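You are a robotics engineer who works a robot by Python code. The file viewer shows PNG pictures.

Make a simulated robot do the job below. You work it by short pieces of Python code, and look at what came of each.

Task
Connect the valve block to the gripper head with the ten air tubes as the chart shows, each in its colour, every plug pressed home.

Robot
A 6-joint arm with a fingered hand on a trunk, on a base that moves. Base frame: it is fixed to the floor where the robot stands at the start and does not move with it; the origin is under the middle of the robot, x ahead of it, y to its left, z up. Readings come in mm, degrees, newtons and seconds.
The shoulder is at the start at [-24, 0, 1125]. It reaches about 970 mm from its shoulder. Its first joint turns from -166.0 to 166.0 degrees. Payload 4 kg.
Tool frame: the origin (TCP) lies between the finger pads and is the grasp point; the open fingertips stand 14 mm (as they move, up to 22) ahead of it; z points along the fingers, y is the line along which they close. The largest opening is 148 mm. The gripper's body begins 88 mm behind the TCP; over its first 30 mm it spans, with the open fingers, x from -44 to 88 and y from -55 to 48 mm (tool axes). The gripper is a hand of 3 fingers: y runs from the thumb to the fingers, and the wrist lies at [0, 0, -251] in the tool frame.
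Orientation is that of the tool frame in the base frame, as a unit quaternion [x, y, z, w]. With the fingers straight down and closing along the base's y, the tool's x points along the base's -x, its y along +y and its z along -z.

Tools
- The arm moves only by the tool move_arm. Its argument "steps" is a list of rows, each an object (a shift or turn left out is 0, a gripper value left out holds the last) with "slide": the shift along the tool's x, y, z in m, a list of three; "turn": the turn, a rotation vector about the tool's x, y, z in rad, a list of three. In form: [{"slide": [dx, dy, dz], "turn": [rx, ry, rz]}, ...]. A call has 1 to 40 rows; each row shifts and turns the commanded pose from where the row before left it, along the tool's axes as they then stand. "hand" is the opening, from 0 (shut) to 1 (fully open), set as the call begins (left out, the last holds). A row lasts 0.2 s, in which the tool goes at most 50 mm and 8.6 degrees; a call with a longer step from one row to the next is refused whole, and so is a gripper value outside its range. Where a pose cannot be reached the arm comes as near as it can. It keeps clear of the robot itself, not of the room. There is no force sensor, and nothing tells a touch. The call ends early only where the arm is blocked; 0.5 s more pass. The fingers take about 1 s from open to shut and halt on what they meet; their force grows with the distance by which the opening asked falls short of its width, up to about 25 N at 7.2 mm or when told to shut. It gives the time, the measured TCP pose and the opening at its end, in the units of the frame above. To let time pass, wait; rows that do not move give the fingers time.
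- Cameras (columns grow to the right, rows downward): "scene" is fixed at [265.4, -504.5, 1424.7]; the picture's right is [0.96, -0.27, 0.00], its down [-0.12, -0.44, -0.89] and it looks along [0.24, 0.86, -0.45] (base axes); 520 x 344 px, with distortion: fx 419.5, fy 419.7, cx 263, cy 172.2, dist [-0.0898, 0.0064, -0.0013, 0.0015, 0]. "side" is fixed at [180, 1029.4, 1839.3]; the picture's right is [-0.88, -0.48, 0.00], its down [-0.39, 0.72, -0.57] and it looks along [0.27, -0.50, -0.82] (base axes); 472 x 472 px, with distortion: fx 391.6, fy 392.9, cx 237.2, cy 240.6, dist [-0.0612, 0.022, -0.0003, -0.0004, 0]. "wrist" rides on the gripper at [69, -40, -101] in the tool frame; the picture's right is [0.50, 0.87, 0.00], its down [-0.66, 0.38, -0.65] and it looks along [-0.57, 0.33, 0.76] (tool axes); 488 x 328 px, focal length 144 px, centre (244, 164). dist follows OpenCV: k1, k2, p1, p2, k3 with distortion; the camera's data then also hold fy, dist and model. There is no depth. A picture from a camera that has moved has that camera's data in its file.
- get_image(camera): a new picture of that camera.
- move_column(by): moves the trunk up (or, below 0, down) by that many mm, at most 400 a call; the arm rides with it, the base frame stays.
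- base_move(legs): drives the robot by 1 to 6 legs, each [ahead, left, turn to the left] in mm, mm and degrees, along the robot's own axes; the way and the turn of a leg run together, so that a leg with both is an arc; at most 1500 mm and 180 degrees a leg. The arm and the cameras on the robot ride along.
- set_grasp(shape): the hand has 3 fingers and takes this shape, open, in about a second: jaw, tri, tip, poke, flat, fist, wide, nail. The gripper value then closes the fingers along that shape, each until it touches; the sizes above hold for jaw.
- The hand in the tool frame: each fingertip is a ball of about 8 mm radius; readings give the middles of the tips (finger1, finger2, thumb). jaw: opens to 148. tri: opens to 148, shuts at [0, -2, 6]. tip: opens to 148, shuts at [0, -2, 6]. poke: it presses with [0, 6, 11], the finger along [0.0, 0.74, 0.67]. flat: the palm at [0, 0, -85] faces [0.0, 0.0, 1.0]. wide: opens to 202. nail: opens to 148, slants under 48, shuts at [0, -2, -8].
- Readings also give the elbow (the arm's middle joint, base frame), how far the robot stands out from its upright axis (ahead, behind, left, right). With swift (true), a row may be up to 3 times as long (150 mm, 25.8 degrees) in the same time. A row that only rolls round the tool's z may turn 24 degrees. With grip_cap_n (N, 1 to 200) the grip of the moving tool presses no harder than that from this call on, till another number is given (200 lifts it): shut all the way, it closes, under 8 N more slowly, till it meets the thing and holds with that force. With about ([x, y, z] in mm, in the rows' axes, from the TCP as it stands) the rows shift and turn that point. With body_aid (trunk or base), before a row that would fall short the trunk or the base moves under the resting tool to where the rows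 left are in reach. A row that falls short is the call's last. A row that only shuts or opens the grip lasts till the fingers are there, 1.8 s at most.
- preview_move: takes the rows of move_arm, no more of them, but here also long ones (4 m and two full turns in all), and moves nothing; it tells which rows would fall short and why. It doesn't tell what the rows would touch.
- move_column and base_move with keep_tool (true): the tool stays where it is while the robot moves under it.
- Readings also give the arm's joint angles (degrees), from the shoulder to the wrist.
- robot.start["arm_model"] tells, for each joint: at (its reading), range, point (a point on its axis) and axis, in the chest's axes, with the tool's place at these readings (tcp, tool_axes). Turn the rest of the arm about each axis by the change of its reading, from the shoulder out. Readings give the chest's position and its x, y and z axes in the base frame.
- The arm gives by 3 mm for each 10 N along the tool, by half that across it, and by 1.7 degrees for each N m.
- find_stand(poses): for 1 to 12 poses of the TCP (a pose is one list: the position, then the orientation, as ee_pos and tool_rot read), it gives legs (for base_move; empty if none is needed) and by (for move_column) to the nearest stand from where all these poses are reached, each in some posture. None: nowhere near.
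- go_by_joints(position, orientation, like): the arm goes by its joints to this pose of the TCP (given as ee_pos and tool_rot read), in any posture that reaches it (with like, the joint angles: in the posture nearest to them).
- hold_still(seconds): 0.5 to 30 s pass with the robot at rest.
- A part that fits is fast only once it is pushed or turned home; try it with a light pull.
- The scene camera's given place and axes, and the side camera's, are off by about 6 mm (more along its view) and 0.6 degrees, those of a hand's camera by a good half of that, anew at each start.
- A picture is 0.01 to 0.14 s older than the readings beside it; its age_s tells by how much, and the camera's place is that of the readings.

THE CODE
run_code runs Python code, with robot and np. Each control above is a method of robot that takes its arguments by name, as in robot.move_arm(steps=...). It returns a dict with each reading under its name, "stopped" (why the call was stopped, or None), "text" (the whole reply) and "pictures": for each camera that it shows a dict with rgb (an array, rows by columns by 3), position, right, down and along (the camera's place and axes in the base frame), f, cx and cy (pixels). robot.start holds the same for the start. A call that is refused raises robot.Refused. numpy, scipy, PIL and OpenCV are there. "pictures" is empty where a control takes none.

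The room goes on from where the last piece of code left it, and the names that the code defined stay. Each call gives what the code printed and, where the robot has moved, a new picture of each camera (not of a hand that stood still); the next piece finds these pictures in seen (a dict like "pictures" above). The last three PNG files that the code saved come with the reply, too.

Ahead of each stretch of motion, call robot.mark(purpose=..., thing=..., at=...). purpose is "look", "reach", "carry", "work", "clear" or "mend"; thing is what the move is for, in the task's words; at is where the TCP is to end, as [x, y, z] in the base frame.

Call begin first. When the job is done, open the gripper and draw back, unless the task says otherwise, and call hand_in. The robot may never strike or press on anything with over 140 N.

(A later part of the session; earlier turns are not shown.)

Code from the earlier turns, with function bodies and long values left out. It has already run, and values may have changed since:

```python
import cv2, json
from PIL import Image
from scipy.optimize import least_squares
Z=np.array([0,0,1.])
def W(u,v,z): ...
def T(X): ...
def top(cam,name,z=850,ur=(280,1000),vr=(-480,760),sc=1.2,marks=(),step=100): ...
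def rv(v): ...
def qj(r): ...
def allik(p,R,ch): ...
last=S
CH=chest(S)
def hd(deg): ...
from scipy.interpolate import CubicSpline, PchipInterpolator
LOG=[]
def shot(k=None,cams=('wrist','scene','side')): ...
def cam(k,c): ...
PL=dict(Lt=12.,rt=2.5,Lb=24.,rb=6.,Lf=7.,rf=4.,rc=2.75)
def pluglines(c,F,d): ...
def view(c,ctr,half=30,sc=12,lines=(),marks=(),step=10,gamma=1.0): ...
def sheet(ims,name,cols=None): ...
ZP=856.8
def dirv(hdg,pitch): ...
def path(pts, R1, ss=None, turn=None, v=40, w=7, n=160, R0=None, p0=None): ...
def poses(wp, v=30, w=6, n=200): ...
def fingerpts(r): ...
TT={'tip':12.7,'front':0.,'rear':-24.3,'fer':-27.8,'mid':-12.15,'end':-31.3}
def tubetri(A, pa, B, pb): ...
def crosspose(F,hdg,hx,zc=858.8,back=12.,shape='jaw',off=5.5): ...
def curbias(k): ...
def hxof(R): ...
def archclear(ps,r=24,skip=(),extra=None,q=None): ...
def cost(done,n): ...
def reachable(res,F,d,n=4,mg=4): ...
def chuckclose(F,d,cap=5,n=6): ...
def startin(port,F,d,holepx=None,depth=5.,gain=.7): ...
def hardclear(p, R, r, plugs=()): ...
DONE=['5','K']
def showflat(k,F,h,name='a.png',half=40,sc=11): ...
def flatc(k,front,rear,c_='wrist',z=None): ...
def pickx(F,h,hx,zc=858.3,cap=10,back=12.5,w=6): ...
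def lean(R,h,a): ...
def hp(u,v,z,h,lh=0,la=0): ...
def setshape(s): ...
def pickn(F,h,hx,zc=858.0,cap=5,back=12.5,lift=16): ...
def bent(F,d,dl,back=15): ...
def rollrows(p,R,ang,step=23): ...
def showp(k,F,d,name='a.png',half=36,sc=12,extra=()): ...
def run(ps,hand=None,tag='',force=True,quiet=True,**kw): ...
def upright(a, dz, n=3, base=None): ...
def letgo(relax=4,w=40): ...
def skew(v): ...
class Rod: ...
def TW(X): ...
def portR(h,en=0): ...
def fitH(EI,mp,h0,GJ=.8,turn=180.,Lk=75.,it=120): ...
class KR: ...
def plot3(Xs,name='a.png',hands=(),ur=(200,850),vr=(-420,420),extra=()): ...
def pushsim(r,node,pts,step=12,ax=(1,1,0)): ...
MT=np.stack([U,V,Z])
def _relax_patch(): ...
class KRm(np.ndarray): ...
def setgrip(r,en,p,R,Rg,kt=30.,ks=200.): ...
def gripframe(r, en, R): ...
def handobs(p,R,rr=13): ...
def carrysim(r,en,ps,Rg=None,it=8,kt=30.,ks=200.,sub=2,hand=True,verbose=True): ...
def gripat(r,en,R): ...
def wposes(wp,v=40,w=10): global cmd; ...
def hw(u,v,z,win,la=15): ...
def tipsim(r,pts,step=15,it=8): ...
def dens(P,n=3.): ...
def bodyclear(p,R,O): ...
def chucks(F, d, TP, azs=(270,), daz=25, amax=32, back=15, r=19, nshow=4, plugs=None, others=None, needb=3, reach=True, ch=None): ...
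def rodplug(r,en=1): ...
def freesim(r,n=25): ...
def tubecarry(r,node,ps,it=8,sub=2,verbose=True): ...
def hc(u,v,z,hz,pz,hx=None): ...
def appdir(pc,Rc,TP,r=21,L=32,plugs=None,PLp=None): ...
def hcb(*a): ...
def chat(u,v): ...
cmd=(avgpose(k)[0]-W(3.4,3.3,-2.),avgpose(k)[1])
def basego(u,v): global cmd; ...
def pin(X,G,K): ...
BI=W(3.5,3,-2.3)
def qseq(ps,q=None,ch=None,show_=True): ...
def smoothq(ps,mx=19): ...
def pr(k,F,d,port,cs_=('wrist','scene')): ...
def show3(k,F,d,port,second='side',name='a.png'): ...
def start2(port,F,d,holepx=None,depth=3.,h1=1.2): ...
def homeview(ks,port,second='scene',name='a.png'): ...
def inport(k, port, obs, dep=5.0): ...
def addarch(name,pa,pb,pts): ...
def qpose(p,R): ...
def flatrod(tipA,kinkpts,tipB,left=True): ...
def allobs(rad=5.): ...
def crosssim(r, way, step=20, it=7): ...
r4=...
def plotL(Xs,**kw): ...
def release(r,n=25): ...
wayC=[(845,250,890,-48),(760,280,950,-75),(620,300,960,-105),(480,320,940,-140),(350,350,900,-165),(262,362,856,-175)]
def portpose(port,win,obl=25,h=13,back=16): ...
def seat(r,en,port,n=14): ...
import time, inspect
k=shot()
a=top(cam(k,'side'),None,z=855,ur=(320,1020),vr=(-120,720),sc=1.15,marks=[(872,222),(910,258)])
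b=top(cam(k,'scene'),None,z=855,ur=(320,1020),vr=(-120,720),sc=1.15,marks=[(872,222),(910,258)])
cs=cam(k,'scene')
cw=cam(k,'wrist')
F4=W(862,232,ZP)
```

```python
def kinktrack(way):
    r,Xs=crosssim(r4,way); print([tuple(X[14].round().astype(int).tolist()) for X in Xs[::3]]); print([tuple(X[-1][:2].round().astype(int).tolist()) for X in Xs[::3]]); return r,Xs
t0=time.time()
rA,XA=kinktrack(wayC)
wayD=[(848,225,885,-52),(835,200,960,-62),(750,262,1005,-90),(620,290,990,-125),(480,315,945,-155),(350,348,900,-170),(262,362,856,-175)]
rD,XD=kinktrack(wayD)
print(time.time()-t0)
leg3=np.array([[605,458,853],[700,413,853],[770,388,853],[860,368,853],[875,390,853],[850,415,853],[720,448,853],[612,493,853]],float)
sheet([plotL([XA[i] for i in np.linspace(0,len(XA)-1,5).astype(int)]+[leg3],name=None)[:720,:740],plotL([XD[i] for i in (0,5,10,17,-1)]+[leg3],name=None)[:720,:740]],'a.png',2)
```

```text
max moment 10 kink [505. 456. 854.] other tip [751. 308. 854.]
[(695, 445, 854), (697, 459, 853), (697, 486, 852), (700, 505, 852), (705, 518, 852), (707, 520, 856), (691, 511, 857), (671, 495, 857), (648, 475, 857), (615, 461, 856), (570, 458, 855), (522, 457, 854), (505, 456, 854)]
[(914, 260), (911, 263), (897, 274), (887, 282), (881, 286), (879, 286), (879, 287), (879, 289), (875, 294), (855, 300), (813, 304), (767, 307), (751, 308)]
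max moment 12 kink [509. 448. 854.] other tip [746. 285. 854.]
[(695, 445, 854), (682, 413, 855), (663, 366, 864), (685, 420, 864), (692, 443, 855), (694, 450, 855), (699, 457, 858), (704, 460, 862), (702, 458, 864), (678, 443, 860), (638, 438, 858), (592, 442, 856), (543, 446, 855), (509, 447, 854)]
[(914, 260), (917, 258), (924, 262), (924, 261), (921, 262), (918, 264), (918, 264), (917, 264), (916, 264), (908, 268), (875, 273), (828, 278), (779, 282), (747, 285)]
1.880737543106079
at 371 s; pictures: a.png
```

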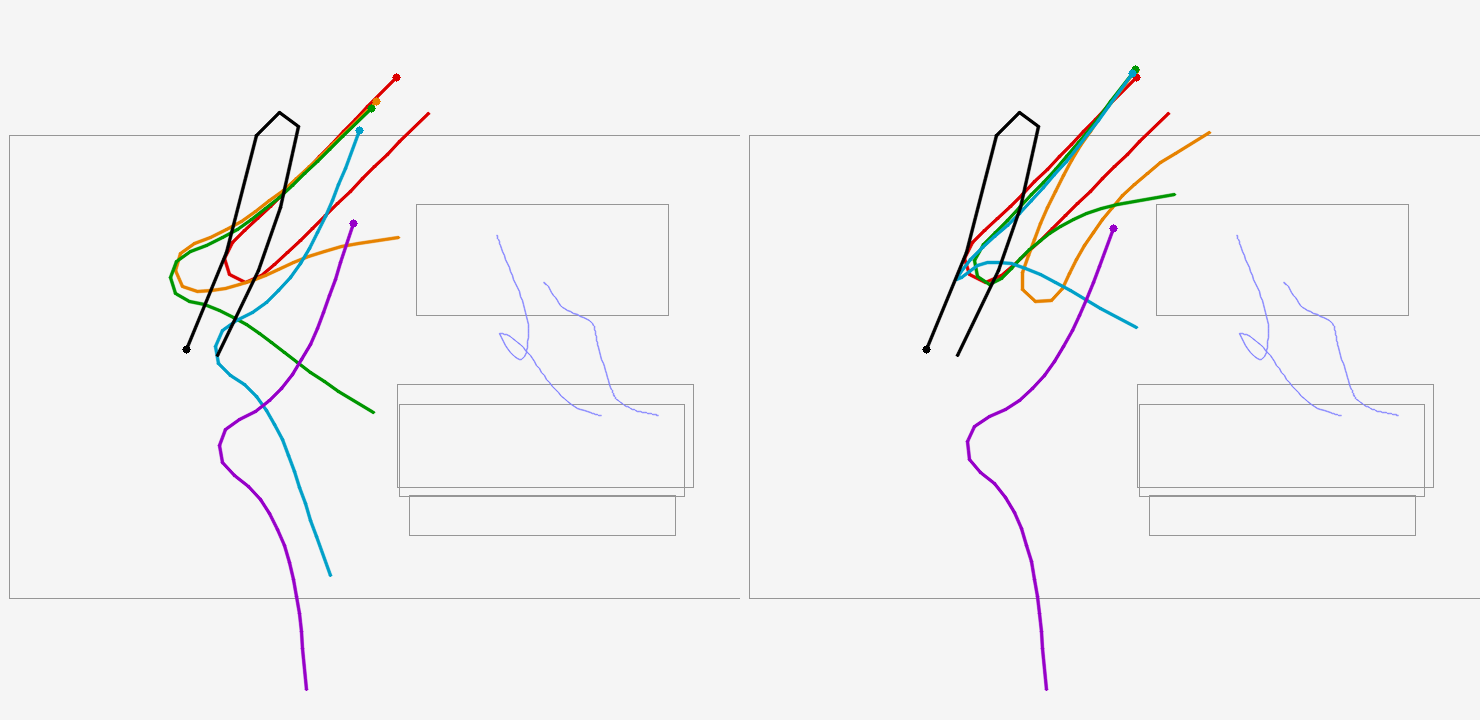

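```python
def Rhp(h,pt): return rv(Z*np.radians(h))@rv(np.array([0,-1.,0])*np.radians(pt))   # in table axes: heading, nose-up pitch
def crosssim2(r,way,step=20,it=7,verbose=True):
    r=r.copy(); r.grip(0,300.); C0,R0,_=r.ends[0]; dd=-R0[:,2]; h0=np.degrees(np.arctan2(dd[1],dd[0])); h0=way[0][3]+(h0-way[0][3]+180)%360-180
    P=np.array([list(C0)+[h0,0]]+[list(w) for w in way],float); t=np.r_[0,np.cumsum(np.linalg.norm(np.diff(P,axis=0),axis=1))]; Q=PchipInterpolator(t,P)(np.linspace(0,t[-1],int(t[-1]/step)+1)); Xs=[]; mm=[]
    for q in list(Q)+[Q[-1]]*2:
        r.ends[0]=(q[:3],Rhp(q[3],q[4])@Rhp(h0,0).T@R0,300.); r.relax(it); Xs.append(r.X()); mm.append(np.linalg.norm(r.M[0][0]))
    if verbose:
        print('moment',np.round(mm[::3]).astype(int)); print('kink',[tuple(X[14].round().astype(int).tolist()) for X in Xs[::3]]); print('tip2',[tuple(X[-1].round().astype(int).tolist()) for X in Xs[::3]])
    return r,Xs
wayE=[(850,228,900,-50,8),(830,225,1020,-58,28),(770,255,1110,-80,38),(640,290,1100,-125,35),(490,320,1020,-158,22),(350,348,920,-172,8),(262,362,856,-175,0)]
rE,XE=crosssim2(r4,wayE)
wayF=[(850,228,900,-50,8),(830,225,1020,-58,28),(770,265,1130,-85,42),(640,310,1130,-135,42),(490,335,1040,-165,28),(350,352,925,-174,10),(262,362,856,-175,0)]
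rF,XF=crosssim2(r4,wayF)
sheet([plotL([X[i] for i in (0,8,14,22,-1)]+[leg3],name=None)[:,:740] for X in (XE,XF)],'a.png',2)
```

```text
moment [0 3 5 6 7 8 9 9 9 5 5 4 3 3 2 1]
kink [(695, 445, 854), (688, 426, 854), (671, 389, 858), (664, 367, 883), (671, 383, 912), (679, 406, 909), (681, 419, 891), (678, 419, 879), (673, 412, 865), (674, 416, 860), (674, 417, 861), (649, 424, 860), (619, 431, 858), (583, 437, 857), (541, 442, 855), (510, 445, 854)]
tip2 [(914, 260, 854), (915, 258, 854), (919, 259, 854), (923, 261, 853), (924, 261, 852), (924, 261, 853), (924, 261, 853), (924, 261, 853), (923, 261, 853), (921, 262, 853), (917, 262, 853), (889, 264, 853), (855, 266, 853), (816, 269, 853), (773, 272, 854), (743, 276, 854)]
moment [0 3 5 6 7 7 8 8 8 7 4 4 3 3 2 2 1]
kink [(695, 445, 854), (688, 426, 854), (671, 389, 858), (663, 367, 883), (672, 381, 918), (686, 408, 930), (691, 426, 914), (688, 427, 903), (678, 415, 894), (665, 403, 872), (662, 405, 860), (659, 407, 860), (636, 422, 860), (606, 431, 858), (569, 438, 856), (526, 443, 855), (511, 444, 854)]
tip2 [(914, 260, 854), (915, 258, 854), (919, 259, 854), (923, 261, 853), (924, 261, 852), (924, 261, 853), (924, 261, 853), (924, 261, 853), (923, 261, 853), (920, 262, 853), (913, 263, 853), (907, 263, 853), (874, 262, 853), (839, 263, 853), (799, 266, 853), (756, 270, 854), (741, 272, 854)]
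at 371 s; pictures: a.png
```

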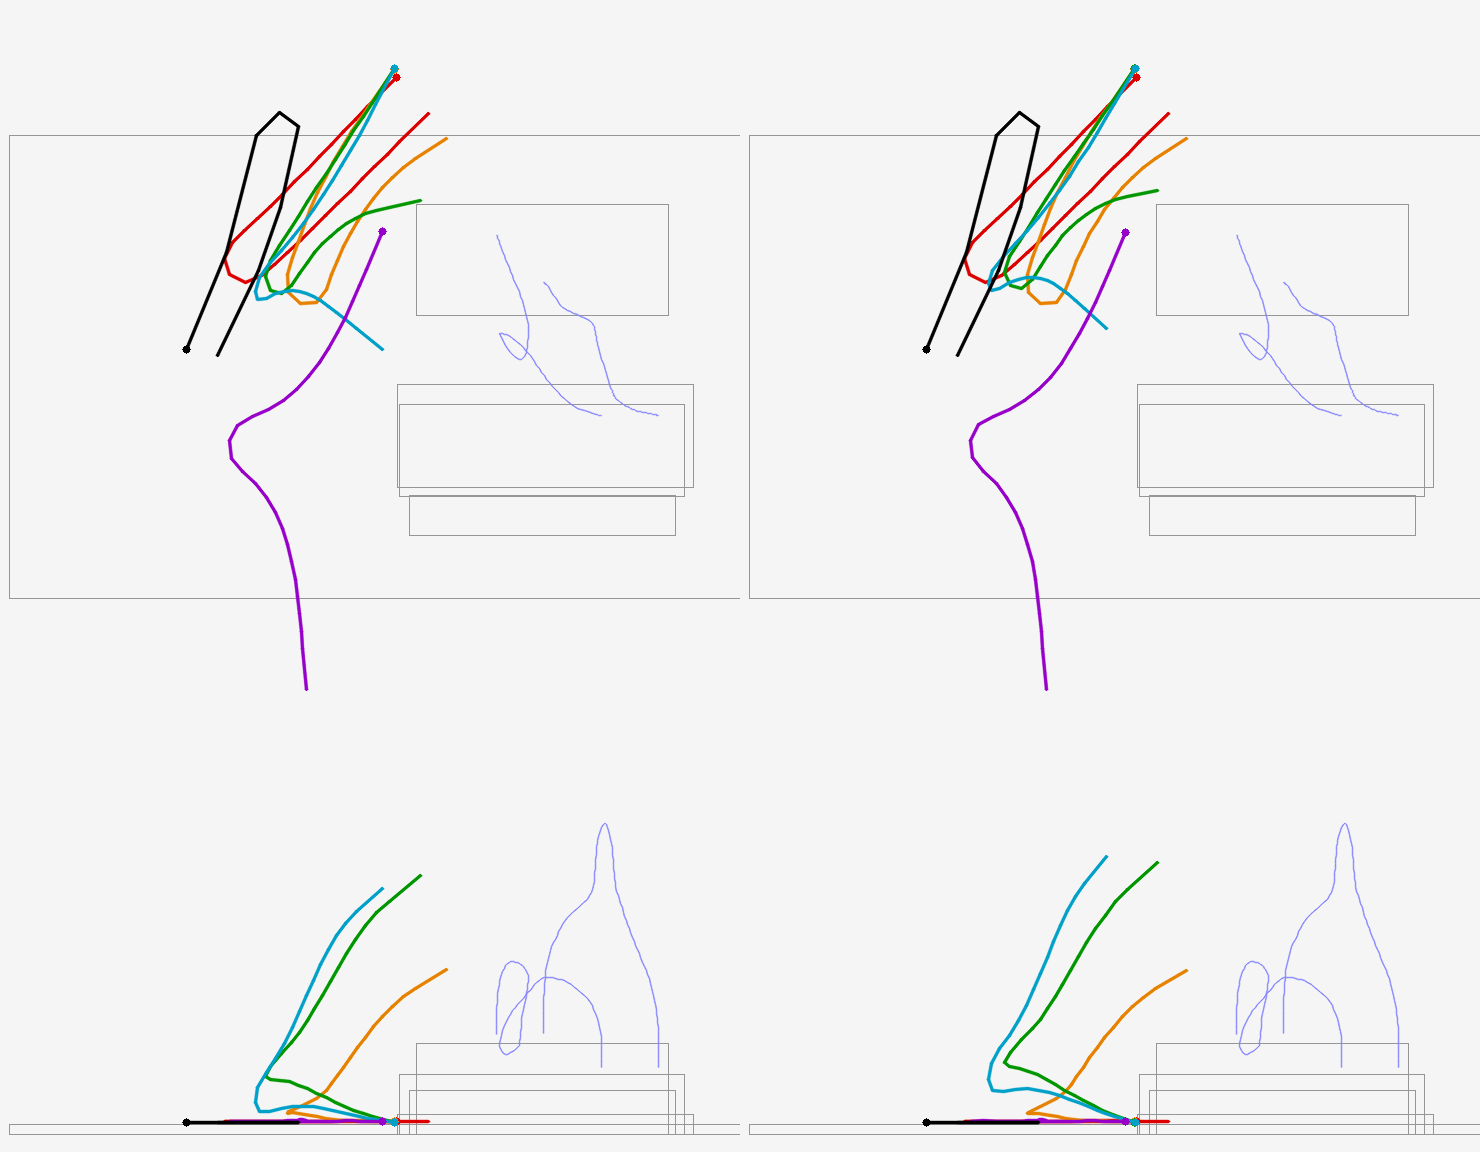

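```python
cs_=cam(len(LOG)-1,'side')
F4,h4=flatc(len(LOG)-1,(164.6,269.6),(169.8,273.7),'side')
g=crosspose(F4,-42,75,872,back=12.5,shape='nail')
print(T(g[0]),hxof(g[1]),hardclear(g[0]-Z*17,g[1],24,DONE))
ps=path([W(800,280,990),g[0]+Z*35,g[0]],g[1],ss=[.75,1,1],turn=115,v=38,w=8)
print(len(ps)); qseq(ps); print(archclear(ps,30))
```

```text
F [866.3 233.9 856.8] hdg 319.9 len 21.5 (24.3)
[849.81 235.17 866.3 ] 78.0 -9.0
18
j3 [79, 77, 75, 73, 71, 68, 66, 64, 61, 58, 55, 51, 46, 39, 28, 12, 12, 12]
j4 [-1, -1, -1, -1, -1, -1, 0, 0, 0, 0, 0, 0, 1, 1, 1, 1, 1, 1]
j5 [70, 70, 70, 71, 71, 71, 72, 72, 72, 73, 73, 74, 75, 77, 80, 85, 84, 83]
j6 [119, 112, 104, 96, 88, 80, 72, 64, 56, 48, 40, 32, 24, 15, 6, 1, 1, 1]
[110, 110, 112, 116, 120, 116, 108, 101, 95, 91, 89, 90, 93, 99, 104, 95, 92, 92]
at 371 s; pictures: none, as the robot has not moved
```

```python
robot.mark(purpose='reach',thing='plug of the black tube for 2-F',at=[float(x) for x in g[0]])
k=basego(168,285)
setshape('nail')
print(T(cmd[0]),CH)
ps=path([W(800,250,990),g[0]+Z*35,g[0]],g[1],ss=[.75,1,1],turn=115,v=38,w=8)
print(len(ps)); qseq(ps); print(archclear(ps,40))
X=T(g[0]+BI-Z*17+fingerpts(24)[:,:3]@g[1].T); rr=fingerpts(24)[:,3]
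lo,hi=np.array([650,-43,850]),np.array([785,240,941]); print((np.linalg.norm(np.maximum(0,np.maximum(lo-X,X-hi)),axis=1)-rr).min())
```

```text
t=372.2 stop: None TCP(uvz) [ 696.26  210.03 1064.2 ] err(uvz) [  6.26 -79.97  -0.8 ] rot [ 0.02 -0.28  0.02] w 39.1 [[23.7, 14.3, 6.4], [-24.2, 14.6, 6.6], [0.0, -27.5, 6.4]] q [  7.  27.  79.  -2.  70. 124.]
base [163.33 282.05] 29.3 [647.0, 278.0, 365.0, 260.0] [-42.7, 300.5, 1129.1]
[ 692.1   206.84 1065.24] (array([ -41.3,  299.7, 1129.8]), array([[ 0.86, -0.49,  0.12],
       [ 0.48,  0.87,  0.06],
       [-0.13, -0.  ,  0.99]]))
18
j3 [79, 78, 76, 74, 72, 70, 68, 66, 63, 61, 58, 55, 50, 45, 39, 34, 34, 34]
j4 [-2, -1, -1, -1, -1, -1, -1, -1, -1, 0, 0, 0, 0, 0, 0, 1, 1, 1]
j5 [70, 70, 70, 70, 70, 70, 71, 71, 71, 71, 72, 72, 73, 73, 75, 74, 72, 72]
j6 [120, 113, 105, 98, 91, 83, 76, 68, 61, 53, 46, 38, 30, 22, 13, 8, 8, 8]
[35, 39, 46, 55, 65, 60, 55, 51, 50, 51, 55, 63, 75, 89, 99, 94, 92, 92]
9.551624032306119
at 373 s; pictures: scene, wrist, side
```

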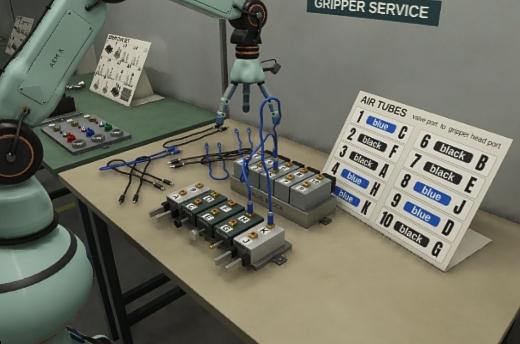

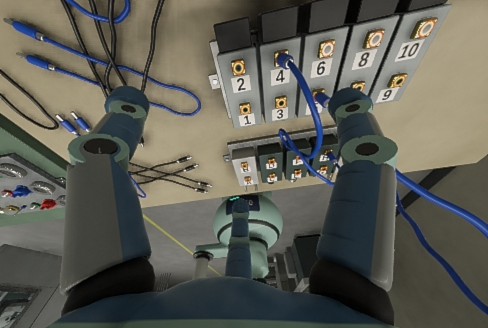

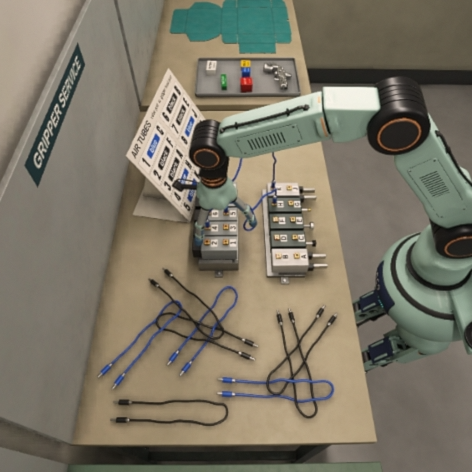

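```python
k=shot(); cw=cam(k,'wrist')
def rect(cc,u0,u1,v0,v1,z): return cc.proj(TW(np.array([[u0,v0,z],[u1,v0,z],[u1,v1,z],[u0,v1,z],[u0,v0,z]],float)))
L=[(rect(cw,650,785,-43,240,941),(255,0,0)),(rect(cw,650,785,-43,240,851),(0,255,0))]
s_=cam(k,'side'); L2=[(rect(s_,650,785,-43,240,941),(255,0,0)),(rect(s_,650,785,-43,240,851),(0,255,0))]
sheet([view(cw,(240,60),60,8,L,gamma=.6),view(s_,(205,250),40,12,L2,gamma=.6)],'a.png',2)
```

```text
at 373 s; pictures: a.png
```

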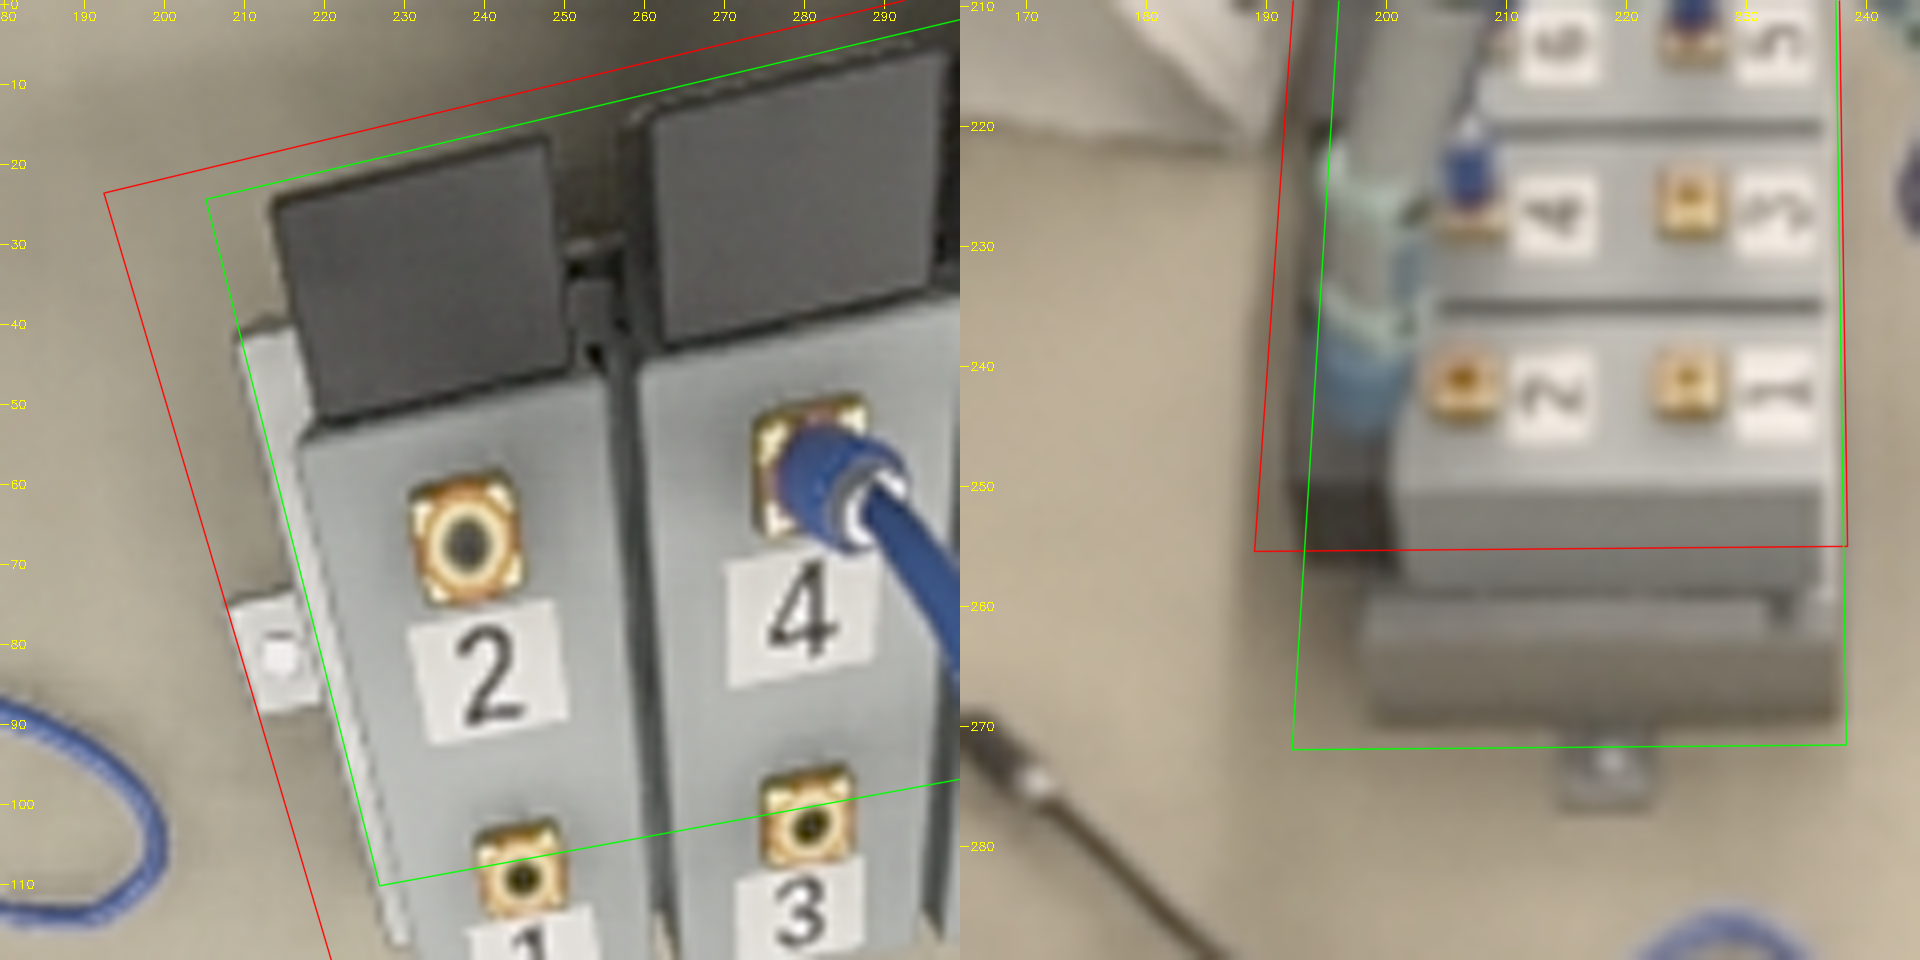

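```python
k=run(ps,hand=32/148,tag='hover4a'); showflat(k,F4,-42); print(T(curbias(k)).round(1))
```

```text
t=377.2 stop: None TCP(uvz) [854.55 238.51 864.6 ] err(uvz) [ 4.73  3.34 -1.7 ] rot [ 0.11  0.3  -0.05] w 32.5 [[20.9, 12.1, -8.3], [-20.2, 12.7, -8.3], [-0.5, -23.8, -8.3]] q [ 4. 70. 28.  0. 75.  8.]
model px tip [257.8 166.2] fer [234.8 132.2]
[ 5.   1.3 -1.7]
at 377 s; pictures: scene, wrist, side, a.png
```

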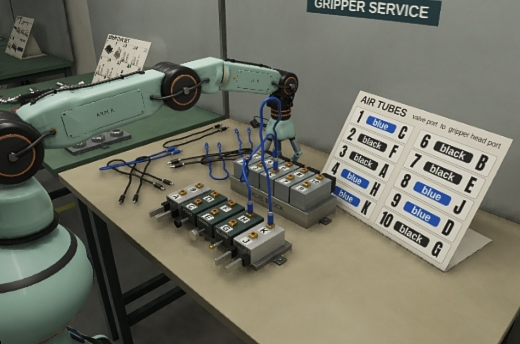

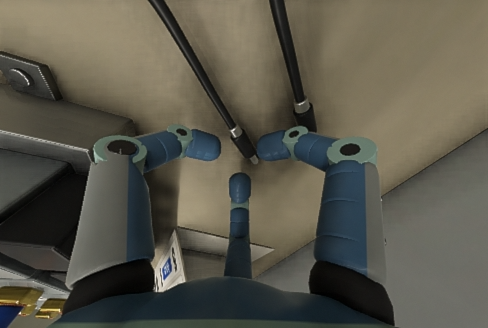

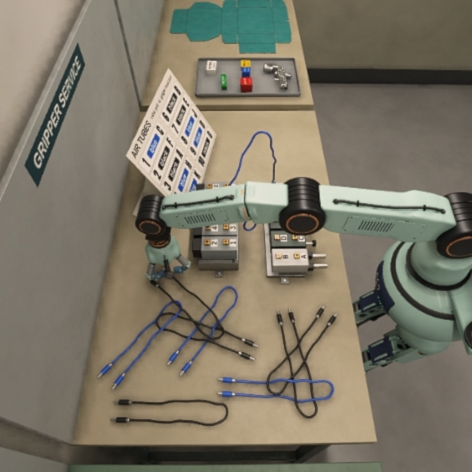

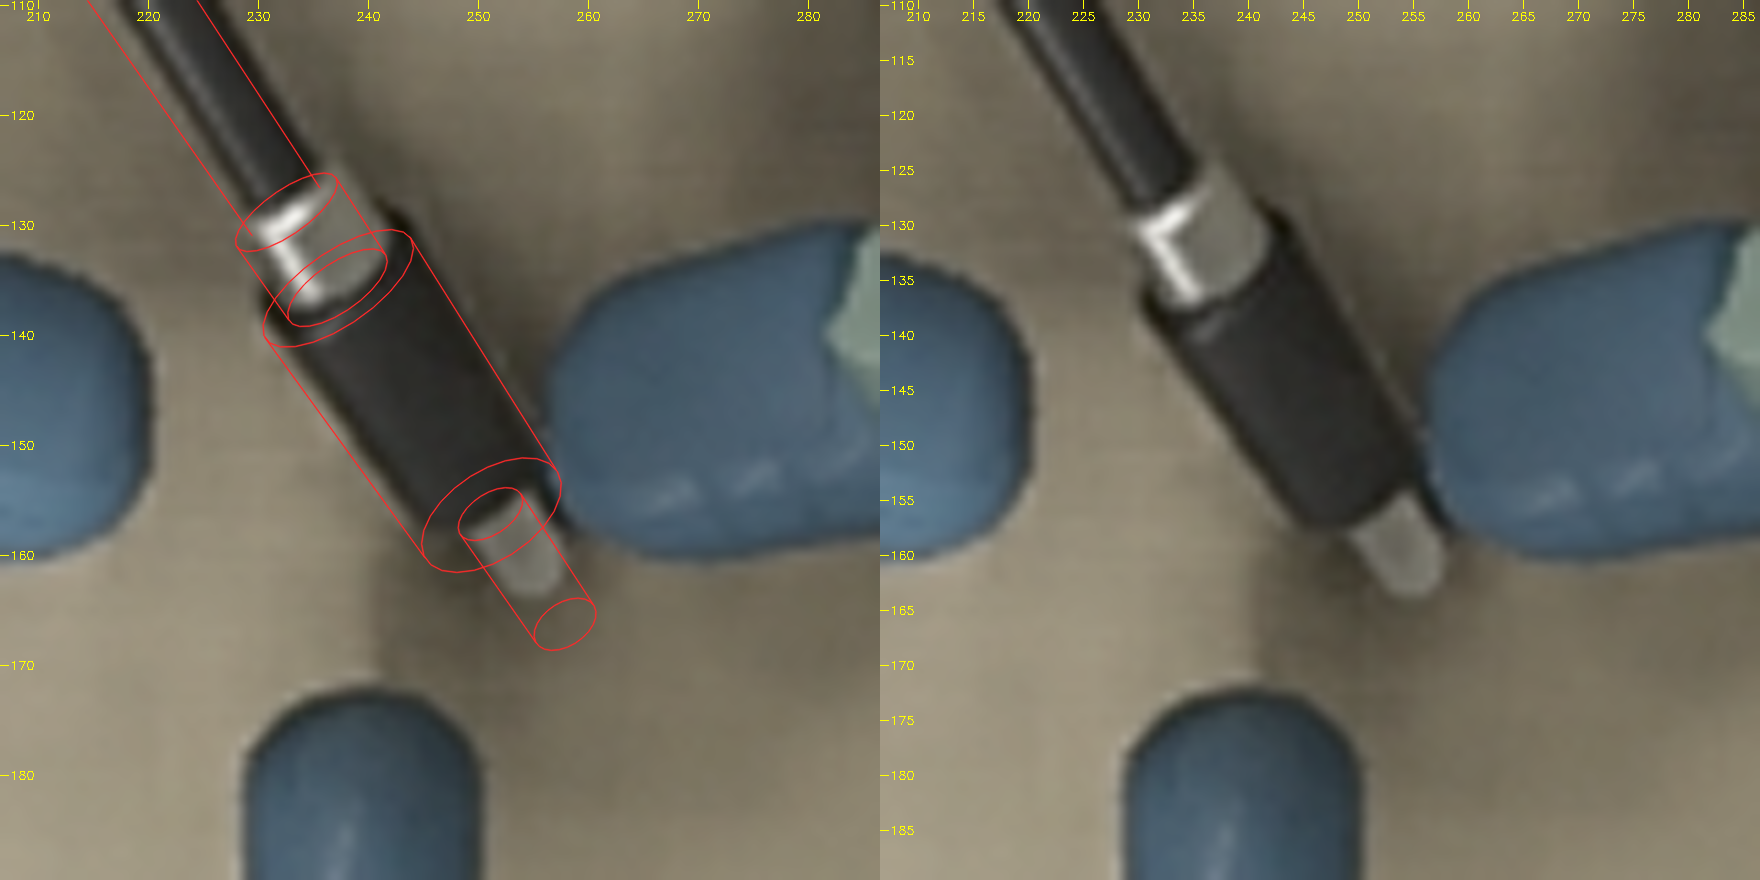

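```python
F4,h4=flatc(k,(249.8,153.5),(236.6,134.5))
cc=cam(k,'wrist')
for n,px in (('end',(233,127.9)),('tip',(254.5,160.8))): print(n,T(cc.onz(np.array(px),ZP)).round(1),((cc.onz(np.array(px),ZP)-F4)@hd(h4)).round(1))
print(TT,PL)
sheet([view(cc,(244,146),26,17,pluglines(cc,F4,hd(h4)),gamma=.5,step=5),view(cc,(244,146),26,17,gamma=.5,step=5)],'a.png',2)
```

```text
F [865.  235.7 856.8] hdg 318.7 len 22.1 (24.3)
end [843.2 255.6 856.8] -29.6
tip [871.2 229.8 856.8] 8.5
{'tip': 14.0, 'front': 0.0, 'rear': -24.3, 'fer': -27.8, 'mid': -12.15, 'end': -31.3} {'Lt': 14.0, 'rt': 3.0, 'Lb': 24.3, 'rb': 6.5, 'Lf': 7.0, 'rf': 4.3, 'rc': 2.95}
at 377 s; pictures: a.png
```

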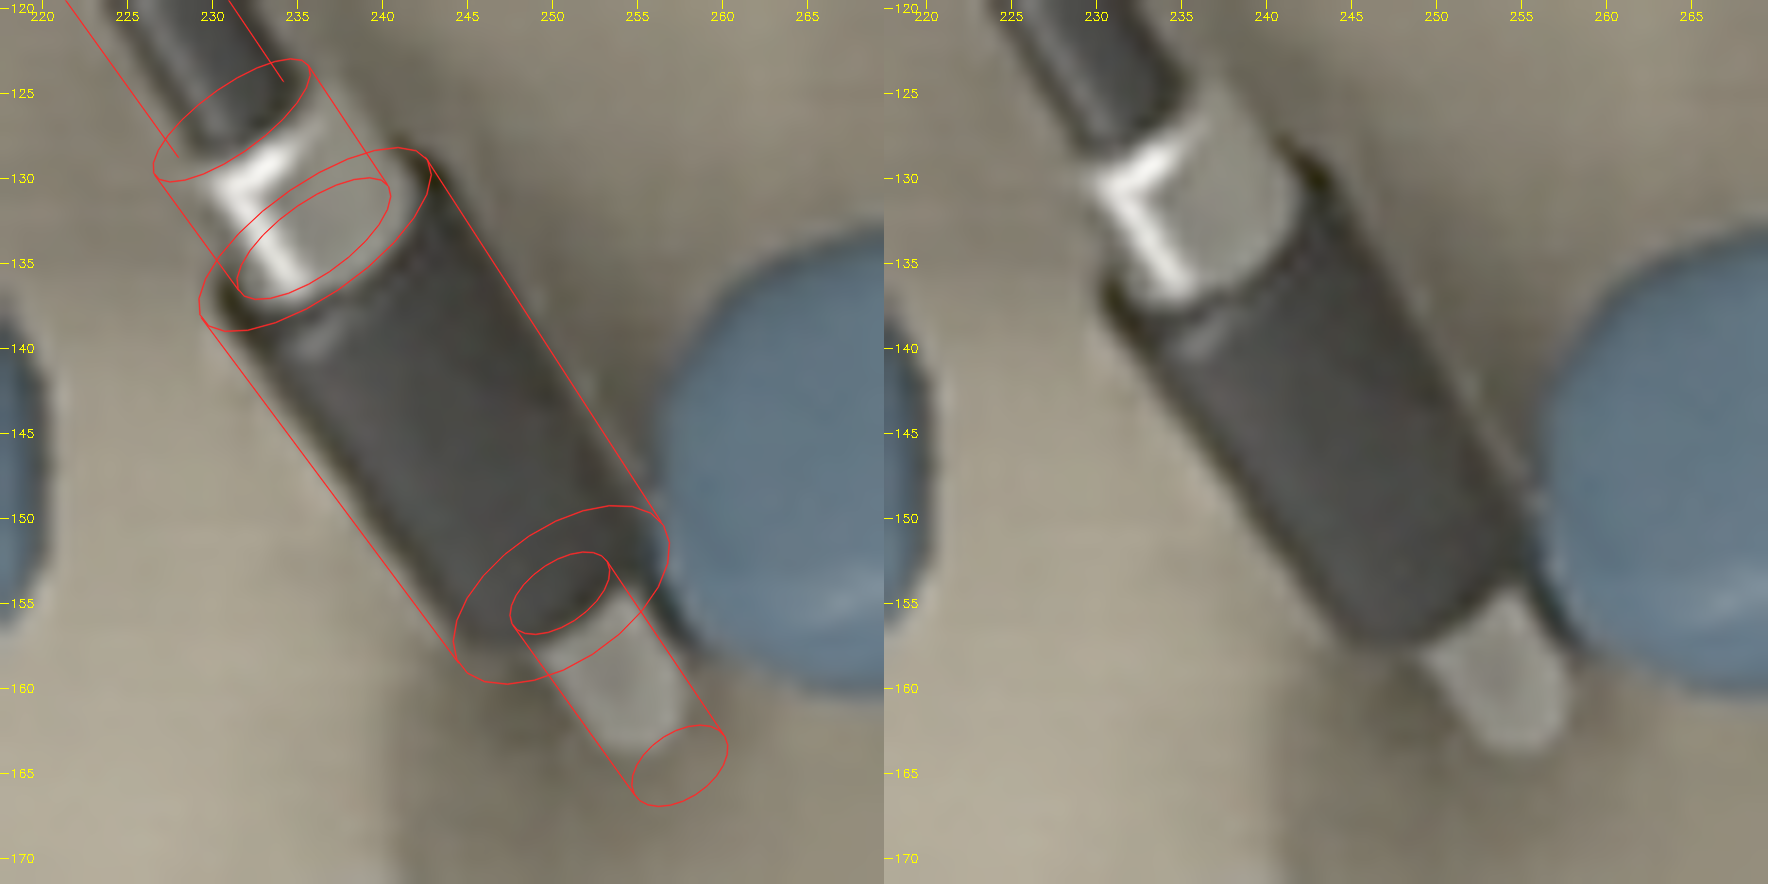

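```python
c1=cam(k,'wrist'); c0=cam(k-1,'wrist')
sheet([view(c1,(220,80),80,6,gamma=.6),view(c0,(130,60),60,8,gamma=.6)],'a.png',2)
```

```text
at 377 s; pictures: a.png
```

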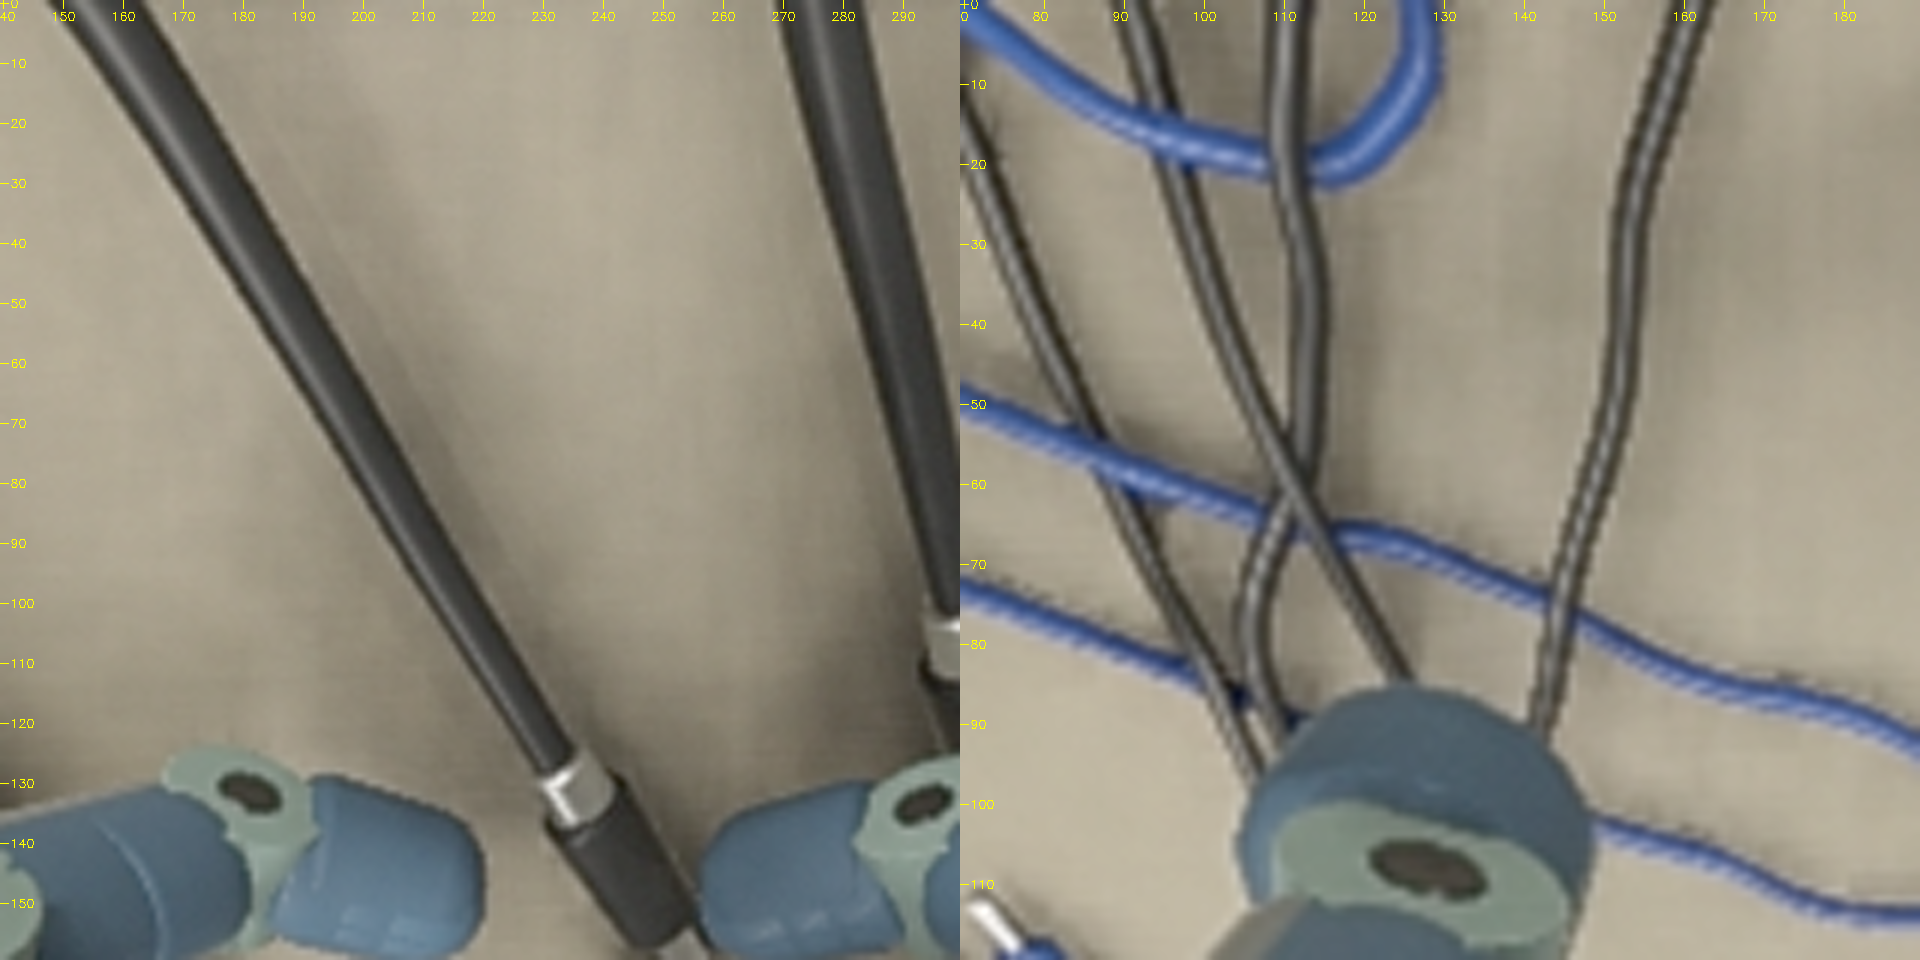

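```python
tubetri(c0,[(161.3,0),(157.3,12)],c1,[(155,0),(176,33),(196,68),(214,98),(232,127)])
for px in [(155,0),(176,33),(196,68),(214,98)]:
    print([T(c1.onz(np.array(px,float),z)).round().tolist() for z in (854,864,874)])
print([T(c0.onz(np.array((161.3,0.)),z)).round().tolist() for z in (854,864,874)])
obs=[('end',(233,127.9)),('rear',(236.7,134.3)),('front',(249.8,153.5)),('tip',(254.5,160.8))]
def f(x):
    d=dirv(x[2],x[3]); F=W(x[0],x[1],850.3+6.5*np.cos(np.radians(x[3])))
    return np.concatenate([c1.proj(F+TT[n]*d)-px for n,px in obs])
s=least_squares(f,[865,235,-42,-5]); print(s.x,s.fun.round(1))
```

```text
(161.3, 0) [816. 286. 867.] 0.2
(157.3, 12) [807. 297. 869.] 0.5
[[788.0, 308.0, 854.0], [793.0, 308.0, 864.0], [797.0, 308.0, 874.0]]
[[799.0, 299.0, 854.0], [802.0, 300.0, 864.0], [805.0, 301.0, 874.0]]
[[811.0, 286.0, 854.0], [813.0, 288.0, 864.0], [815.0, 290.0, 874.0]]
[[825.0, 272.0, 854.0], [826.0, 275.0, 864.0], [827.0, 279.0, 874.0]]
[[818.0, 290.0, 854.0], [816.0, 287.0, 864.0], [815.0, 284.0, 874.0]]
[863.53 236.81 -46.72 -12.91] [-0.2  0.1  0.4  0.1 -0.6 -0.7  0.3  0.4]
at 377 s; pictures: none, as the robot has not moved
```

```python
F4=W(863.5,236.8,ZP); h4=-45
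BI=curbias(k); print(T(BI))
k=pickn(F4,h4,75,zc=854.5,back=12.2)
cc=cam(k,'wrist'); sheet([view(cam(k-1,'wrist'),(244,150),40,11,gamma=.55),view(cc,(244,150),40,11,gamma=.55)],'a.png',2)
```

```text
[ 5.01  1.33 -1.65]
t=378.3 stop: None TCP(uvz) [851.43 240.72 850.7 ] err(uvz) [5.46 0.52 2.55] rot [ 0.04 -0.11  0.08] w 32.7 [[19.4, 12.2, -7.5], [-19.7, 12.2, -9.2], [-0.5, -23.8, -8.3]] q [ 3. 69. 32.  1. 71. 11.]
t=379.6 stop: None TCP(uvz) [851.   243.03 848.7 ] err(uvz) [5.03 2.82 0.55] rot [ 0.04 -0.11  0.08] w 18.4 [[14.0, 7.9, -9.8], [-13.8, 6.6, -8.6], [-0.6, -15.9, -9.9]] q [ 3. 69. 32.  0. 71. 12.]
tips: dist to axis [11.2 13.6 13.6] along [-12.1   0.7 -25.4]
[858.5 857.2 858.5]
t=380.4 stop: None TCP(uvz) [851.42 241.53 863.4 ] err(uvz) [ 5.45  1.32 -0.75] rot [ 0.   -0.    0.08] w 18.0 [[14.0, 7.9, -9.8], [-13.8, 6.6, -8.6], [0.2, -17.0, -9.0]] q [ 3. 68. 32.  0. 72. 12.]
at 380 s; pictures: scene, wrist, side, a.png
```

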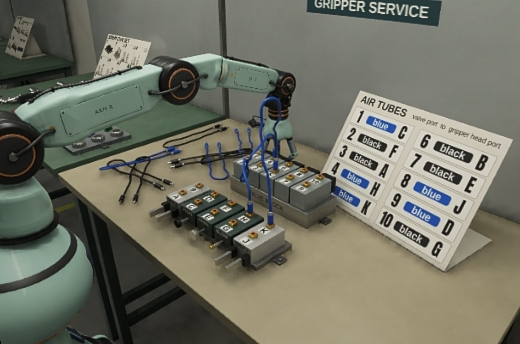

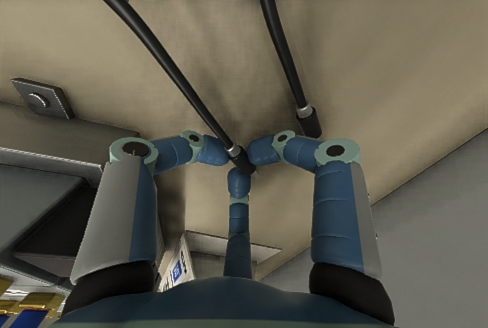

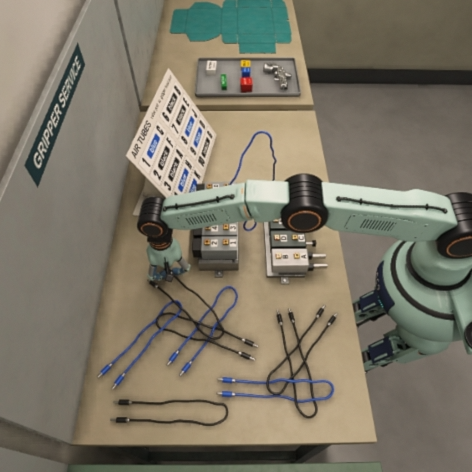

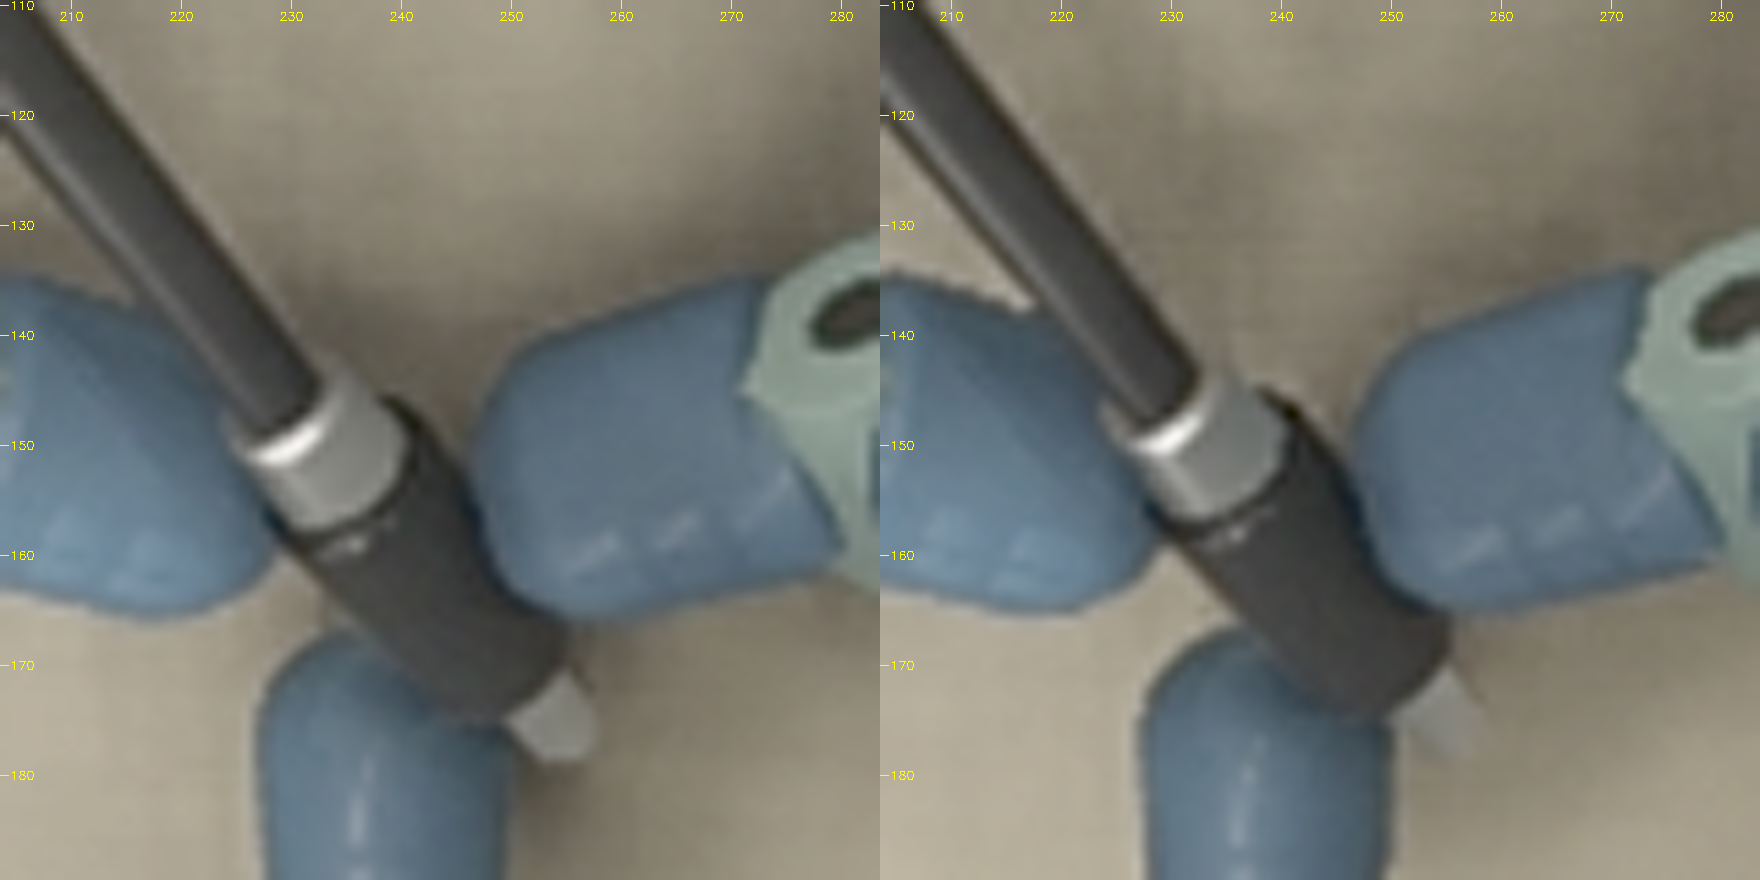

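```python
def crossposes(way,C0,h0,base=None,v=38,w=7.5):
    p0,R0=base or cmd; out=[]
    for u_,v_,z_,h,pt in way:
        Q=MT.T@Rhp(h,pt)@Rhp(h0,0).T@MT; out.append((W(u_,v_,z_)+Q@(p0-C0),Q@R0))
    return out
C0=F4-12.2*hd(h4)+Z*16
wp=crossposes([(850,228,905,-50,8),(825,225,1020,-58,28),(765,265,1125,-85,42),(650,310,1125,-135,42),(520,330,1060,-163,30)],C0,h4)
ps=poses(wp,v=38,w=8); print(len(ps)); qseq(ps); print(archclear(ps,16))
```

```text
21
j3 [44, 55, 64, 69, 73, 74, 72, 70, 67, 65, 62, 59, 56, 56, 57, 63, 71, 81, 91, 97, 100]
j4 [-2, -9, -17, -25, -32, -38, -42, -44, -44, -42, -40, -37, -34, -30, -26, -21, -16, -11, -7, -5, -4]
j5 [65, 57, 53, 51, 52, 58, 66, 74, 82, 88, 94, 100, 105, 109, 111, 110, 106, 99, 91, 86, 84]
j6 [15, 23, 32, 41, 50, 58, 66, 73, 79, 85, 90, 95, 100, 106, 114, 122, 131, 138, 143, 145, 146]
[85, 80, 85, 84, 86, 93, 107, 124, 135, 140, 147, 152, 157, 164, 173, 183, 190, 194, 200, 197, 195]
at 380 s; pictures: none, as the robot has not moved
```

```python
robot.mark(purpose='carry',thing='black tube for 2-F, out of the pile',at=[float(x) for x in ps[-1][0]])
k=run(ps[:10],tag='lift4a'); rest=ps[10:]
def look(k,ctr=(750,330,900),hs=90,name='a.png'):
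    sheet([view(cam(k,c_),cam(k,c_).proj(W(*ctr)),hs,900//(2*hs),gamma=.7,step=20) for c_ in ('side','scene')],name,2)
look(k,(760,330,930))
```

```text
t=382.9 stop: None TCP(uvz) [ 746.09  271.86 1116.2 ] err(uvz) [ 5.67  2.95 -0.63] rot [-0.08 -0.31  0.07] w 15.1 [[12.5, 7.6, -8.5], [-11.4, 7.1, -8.4], [-0.5, -15.1, -8.7]] q [-15.  37.  63. -42.  88.  85.]
at 383 s; pictures: scene, wrist, side, a.png
```

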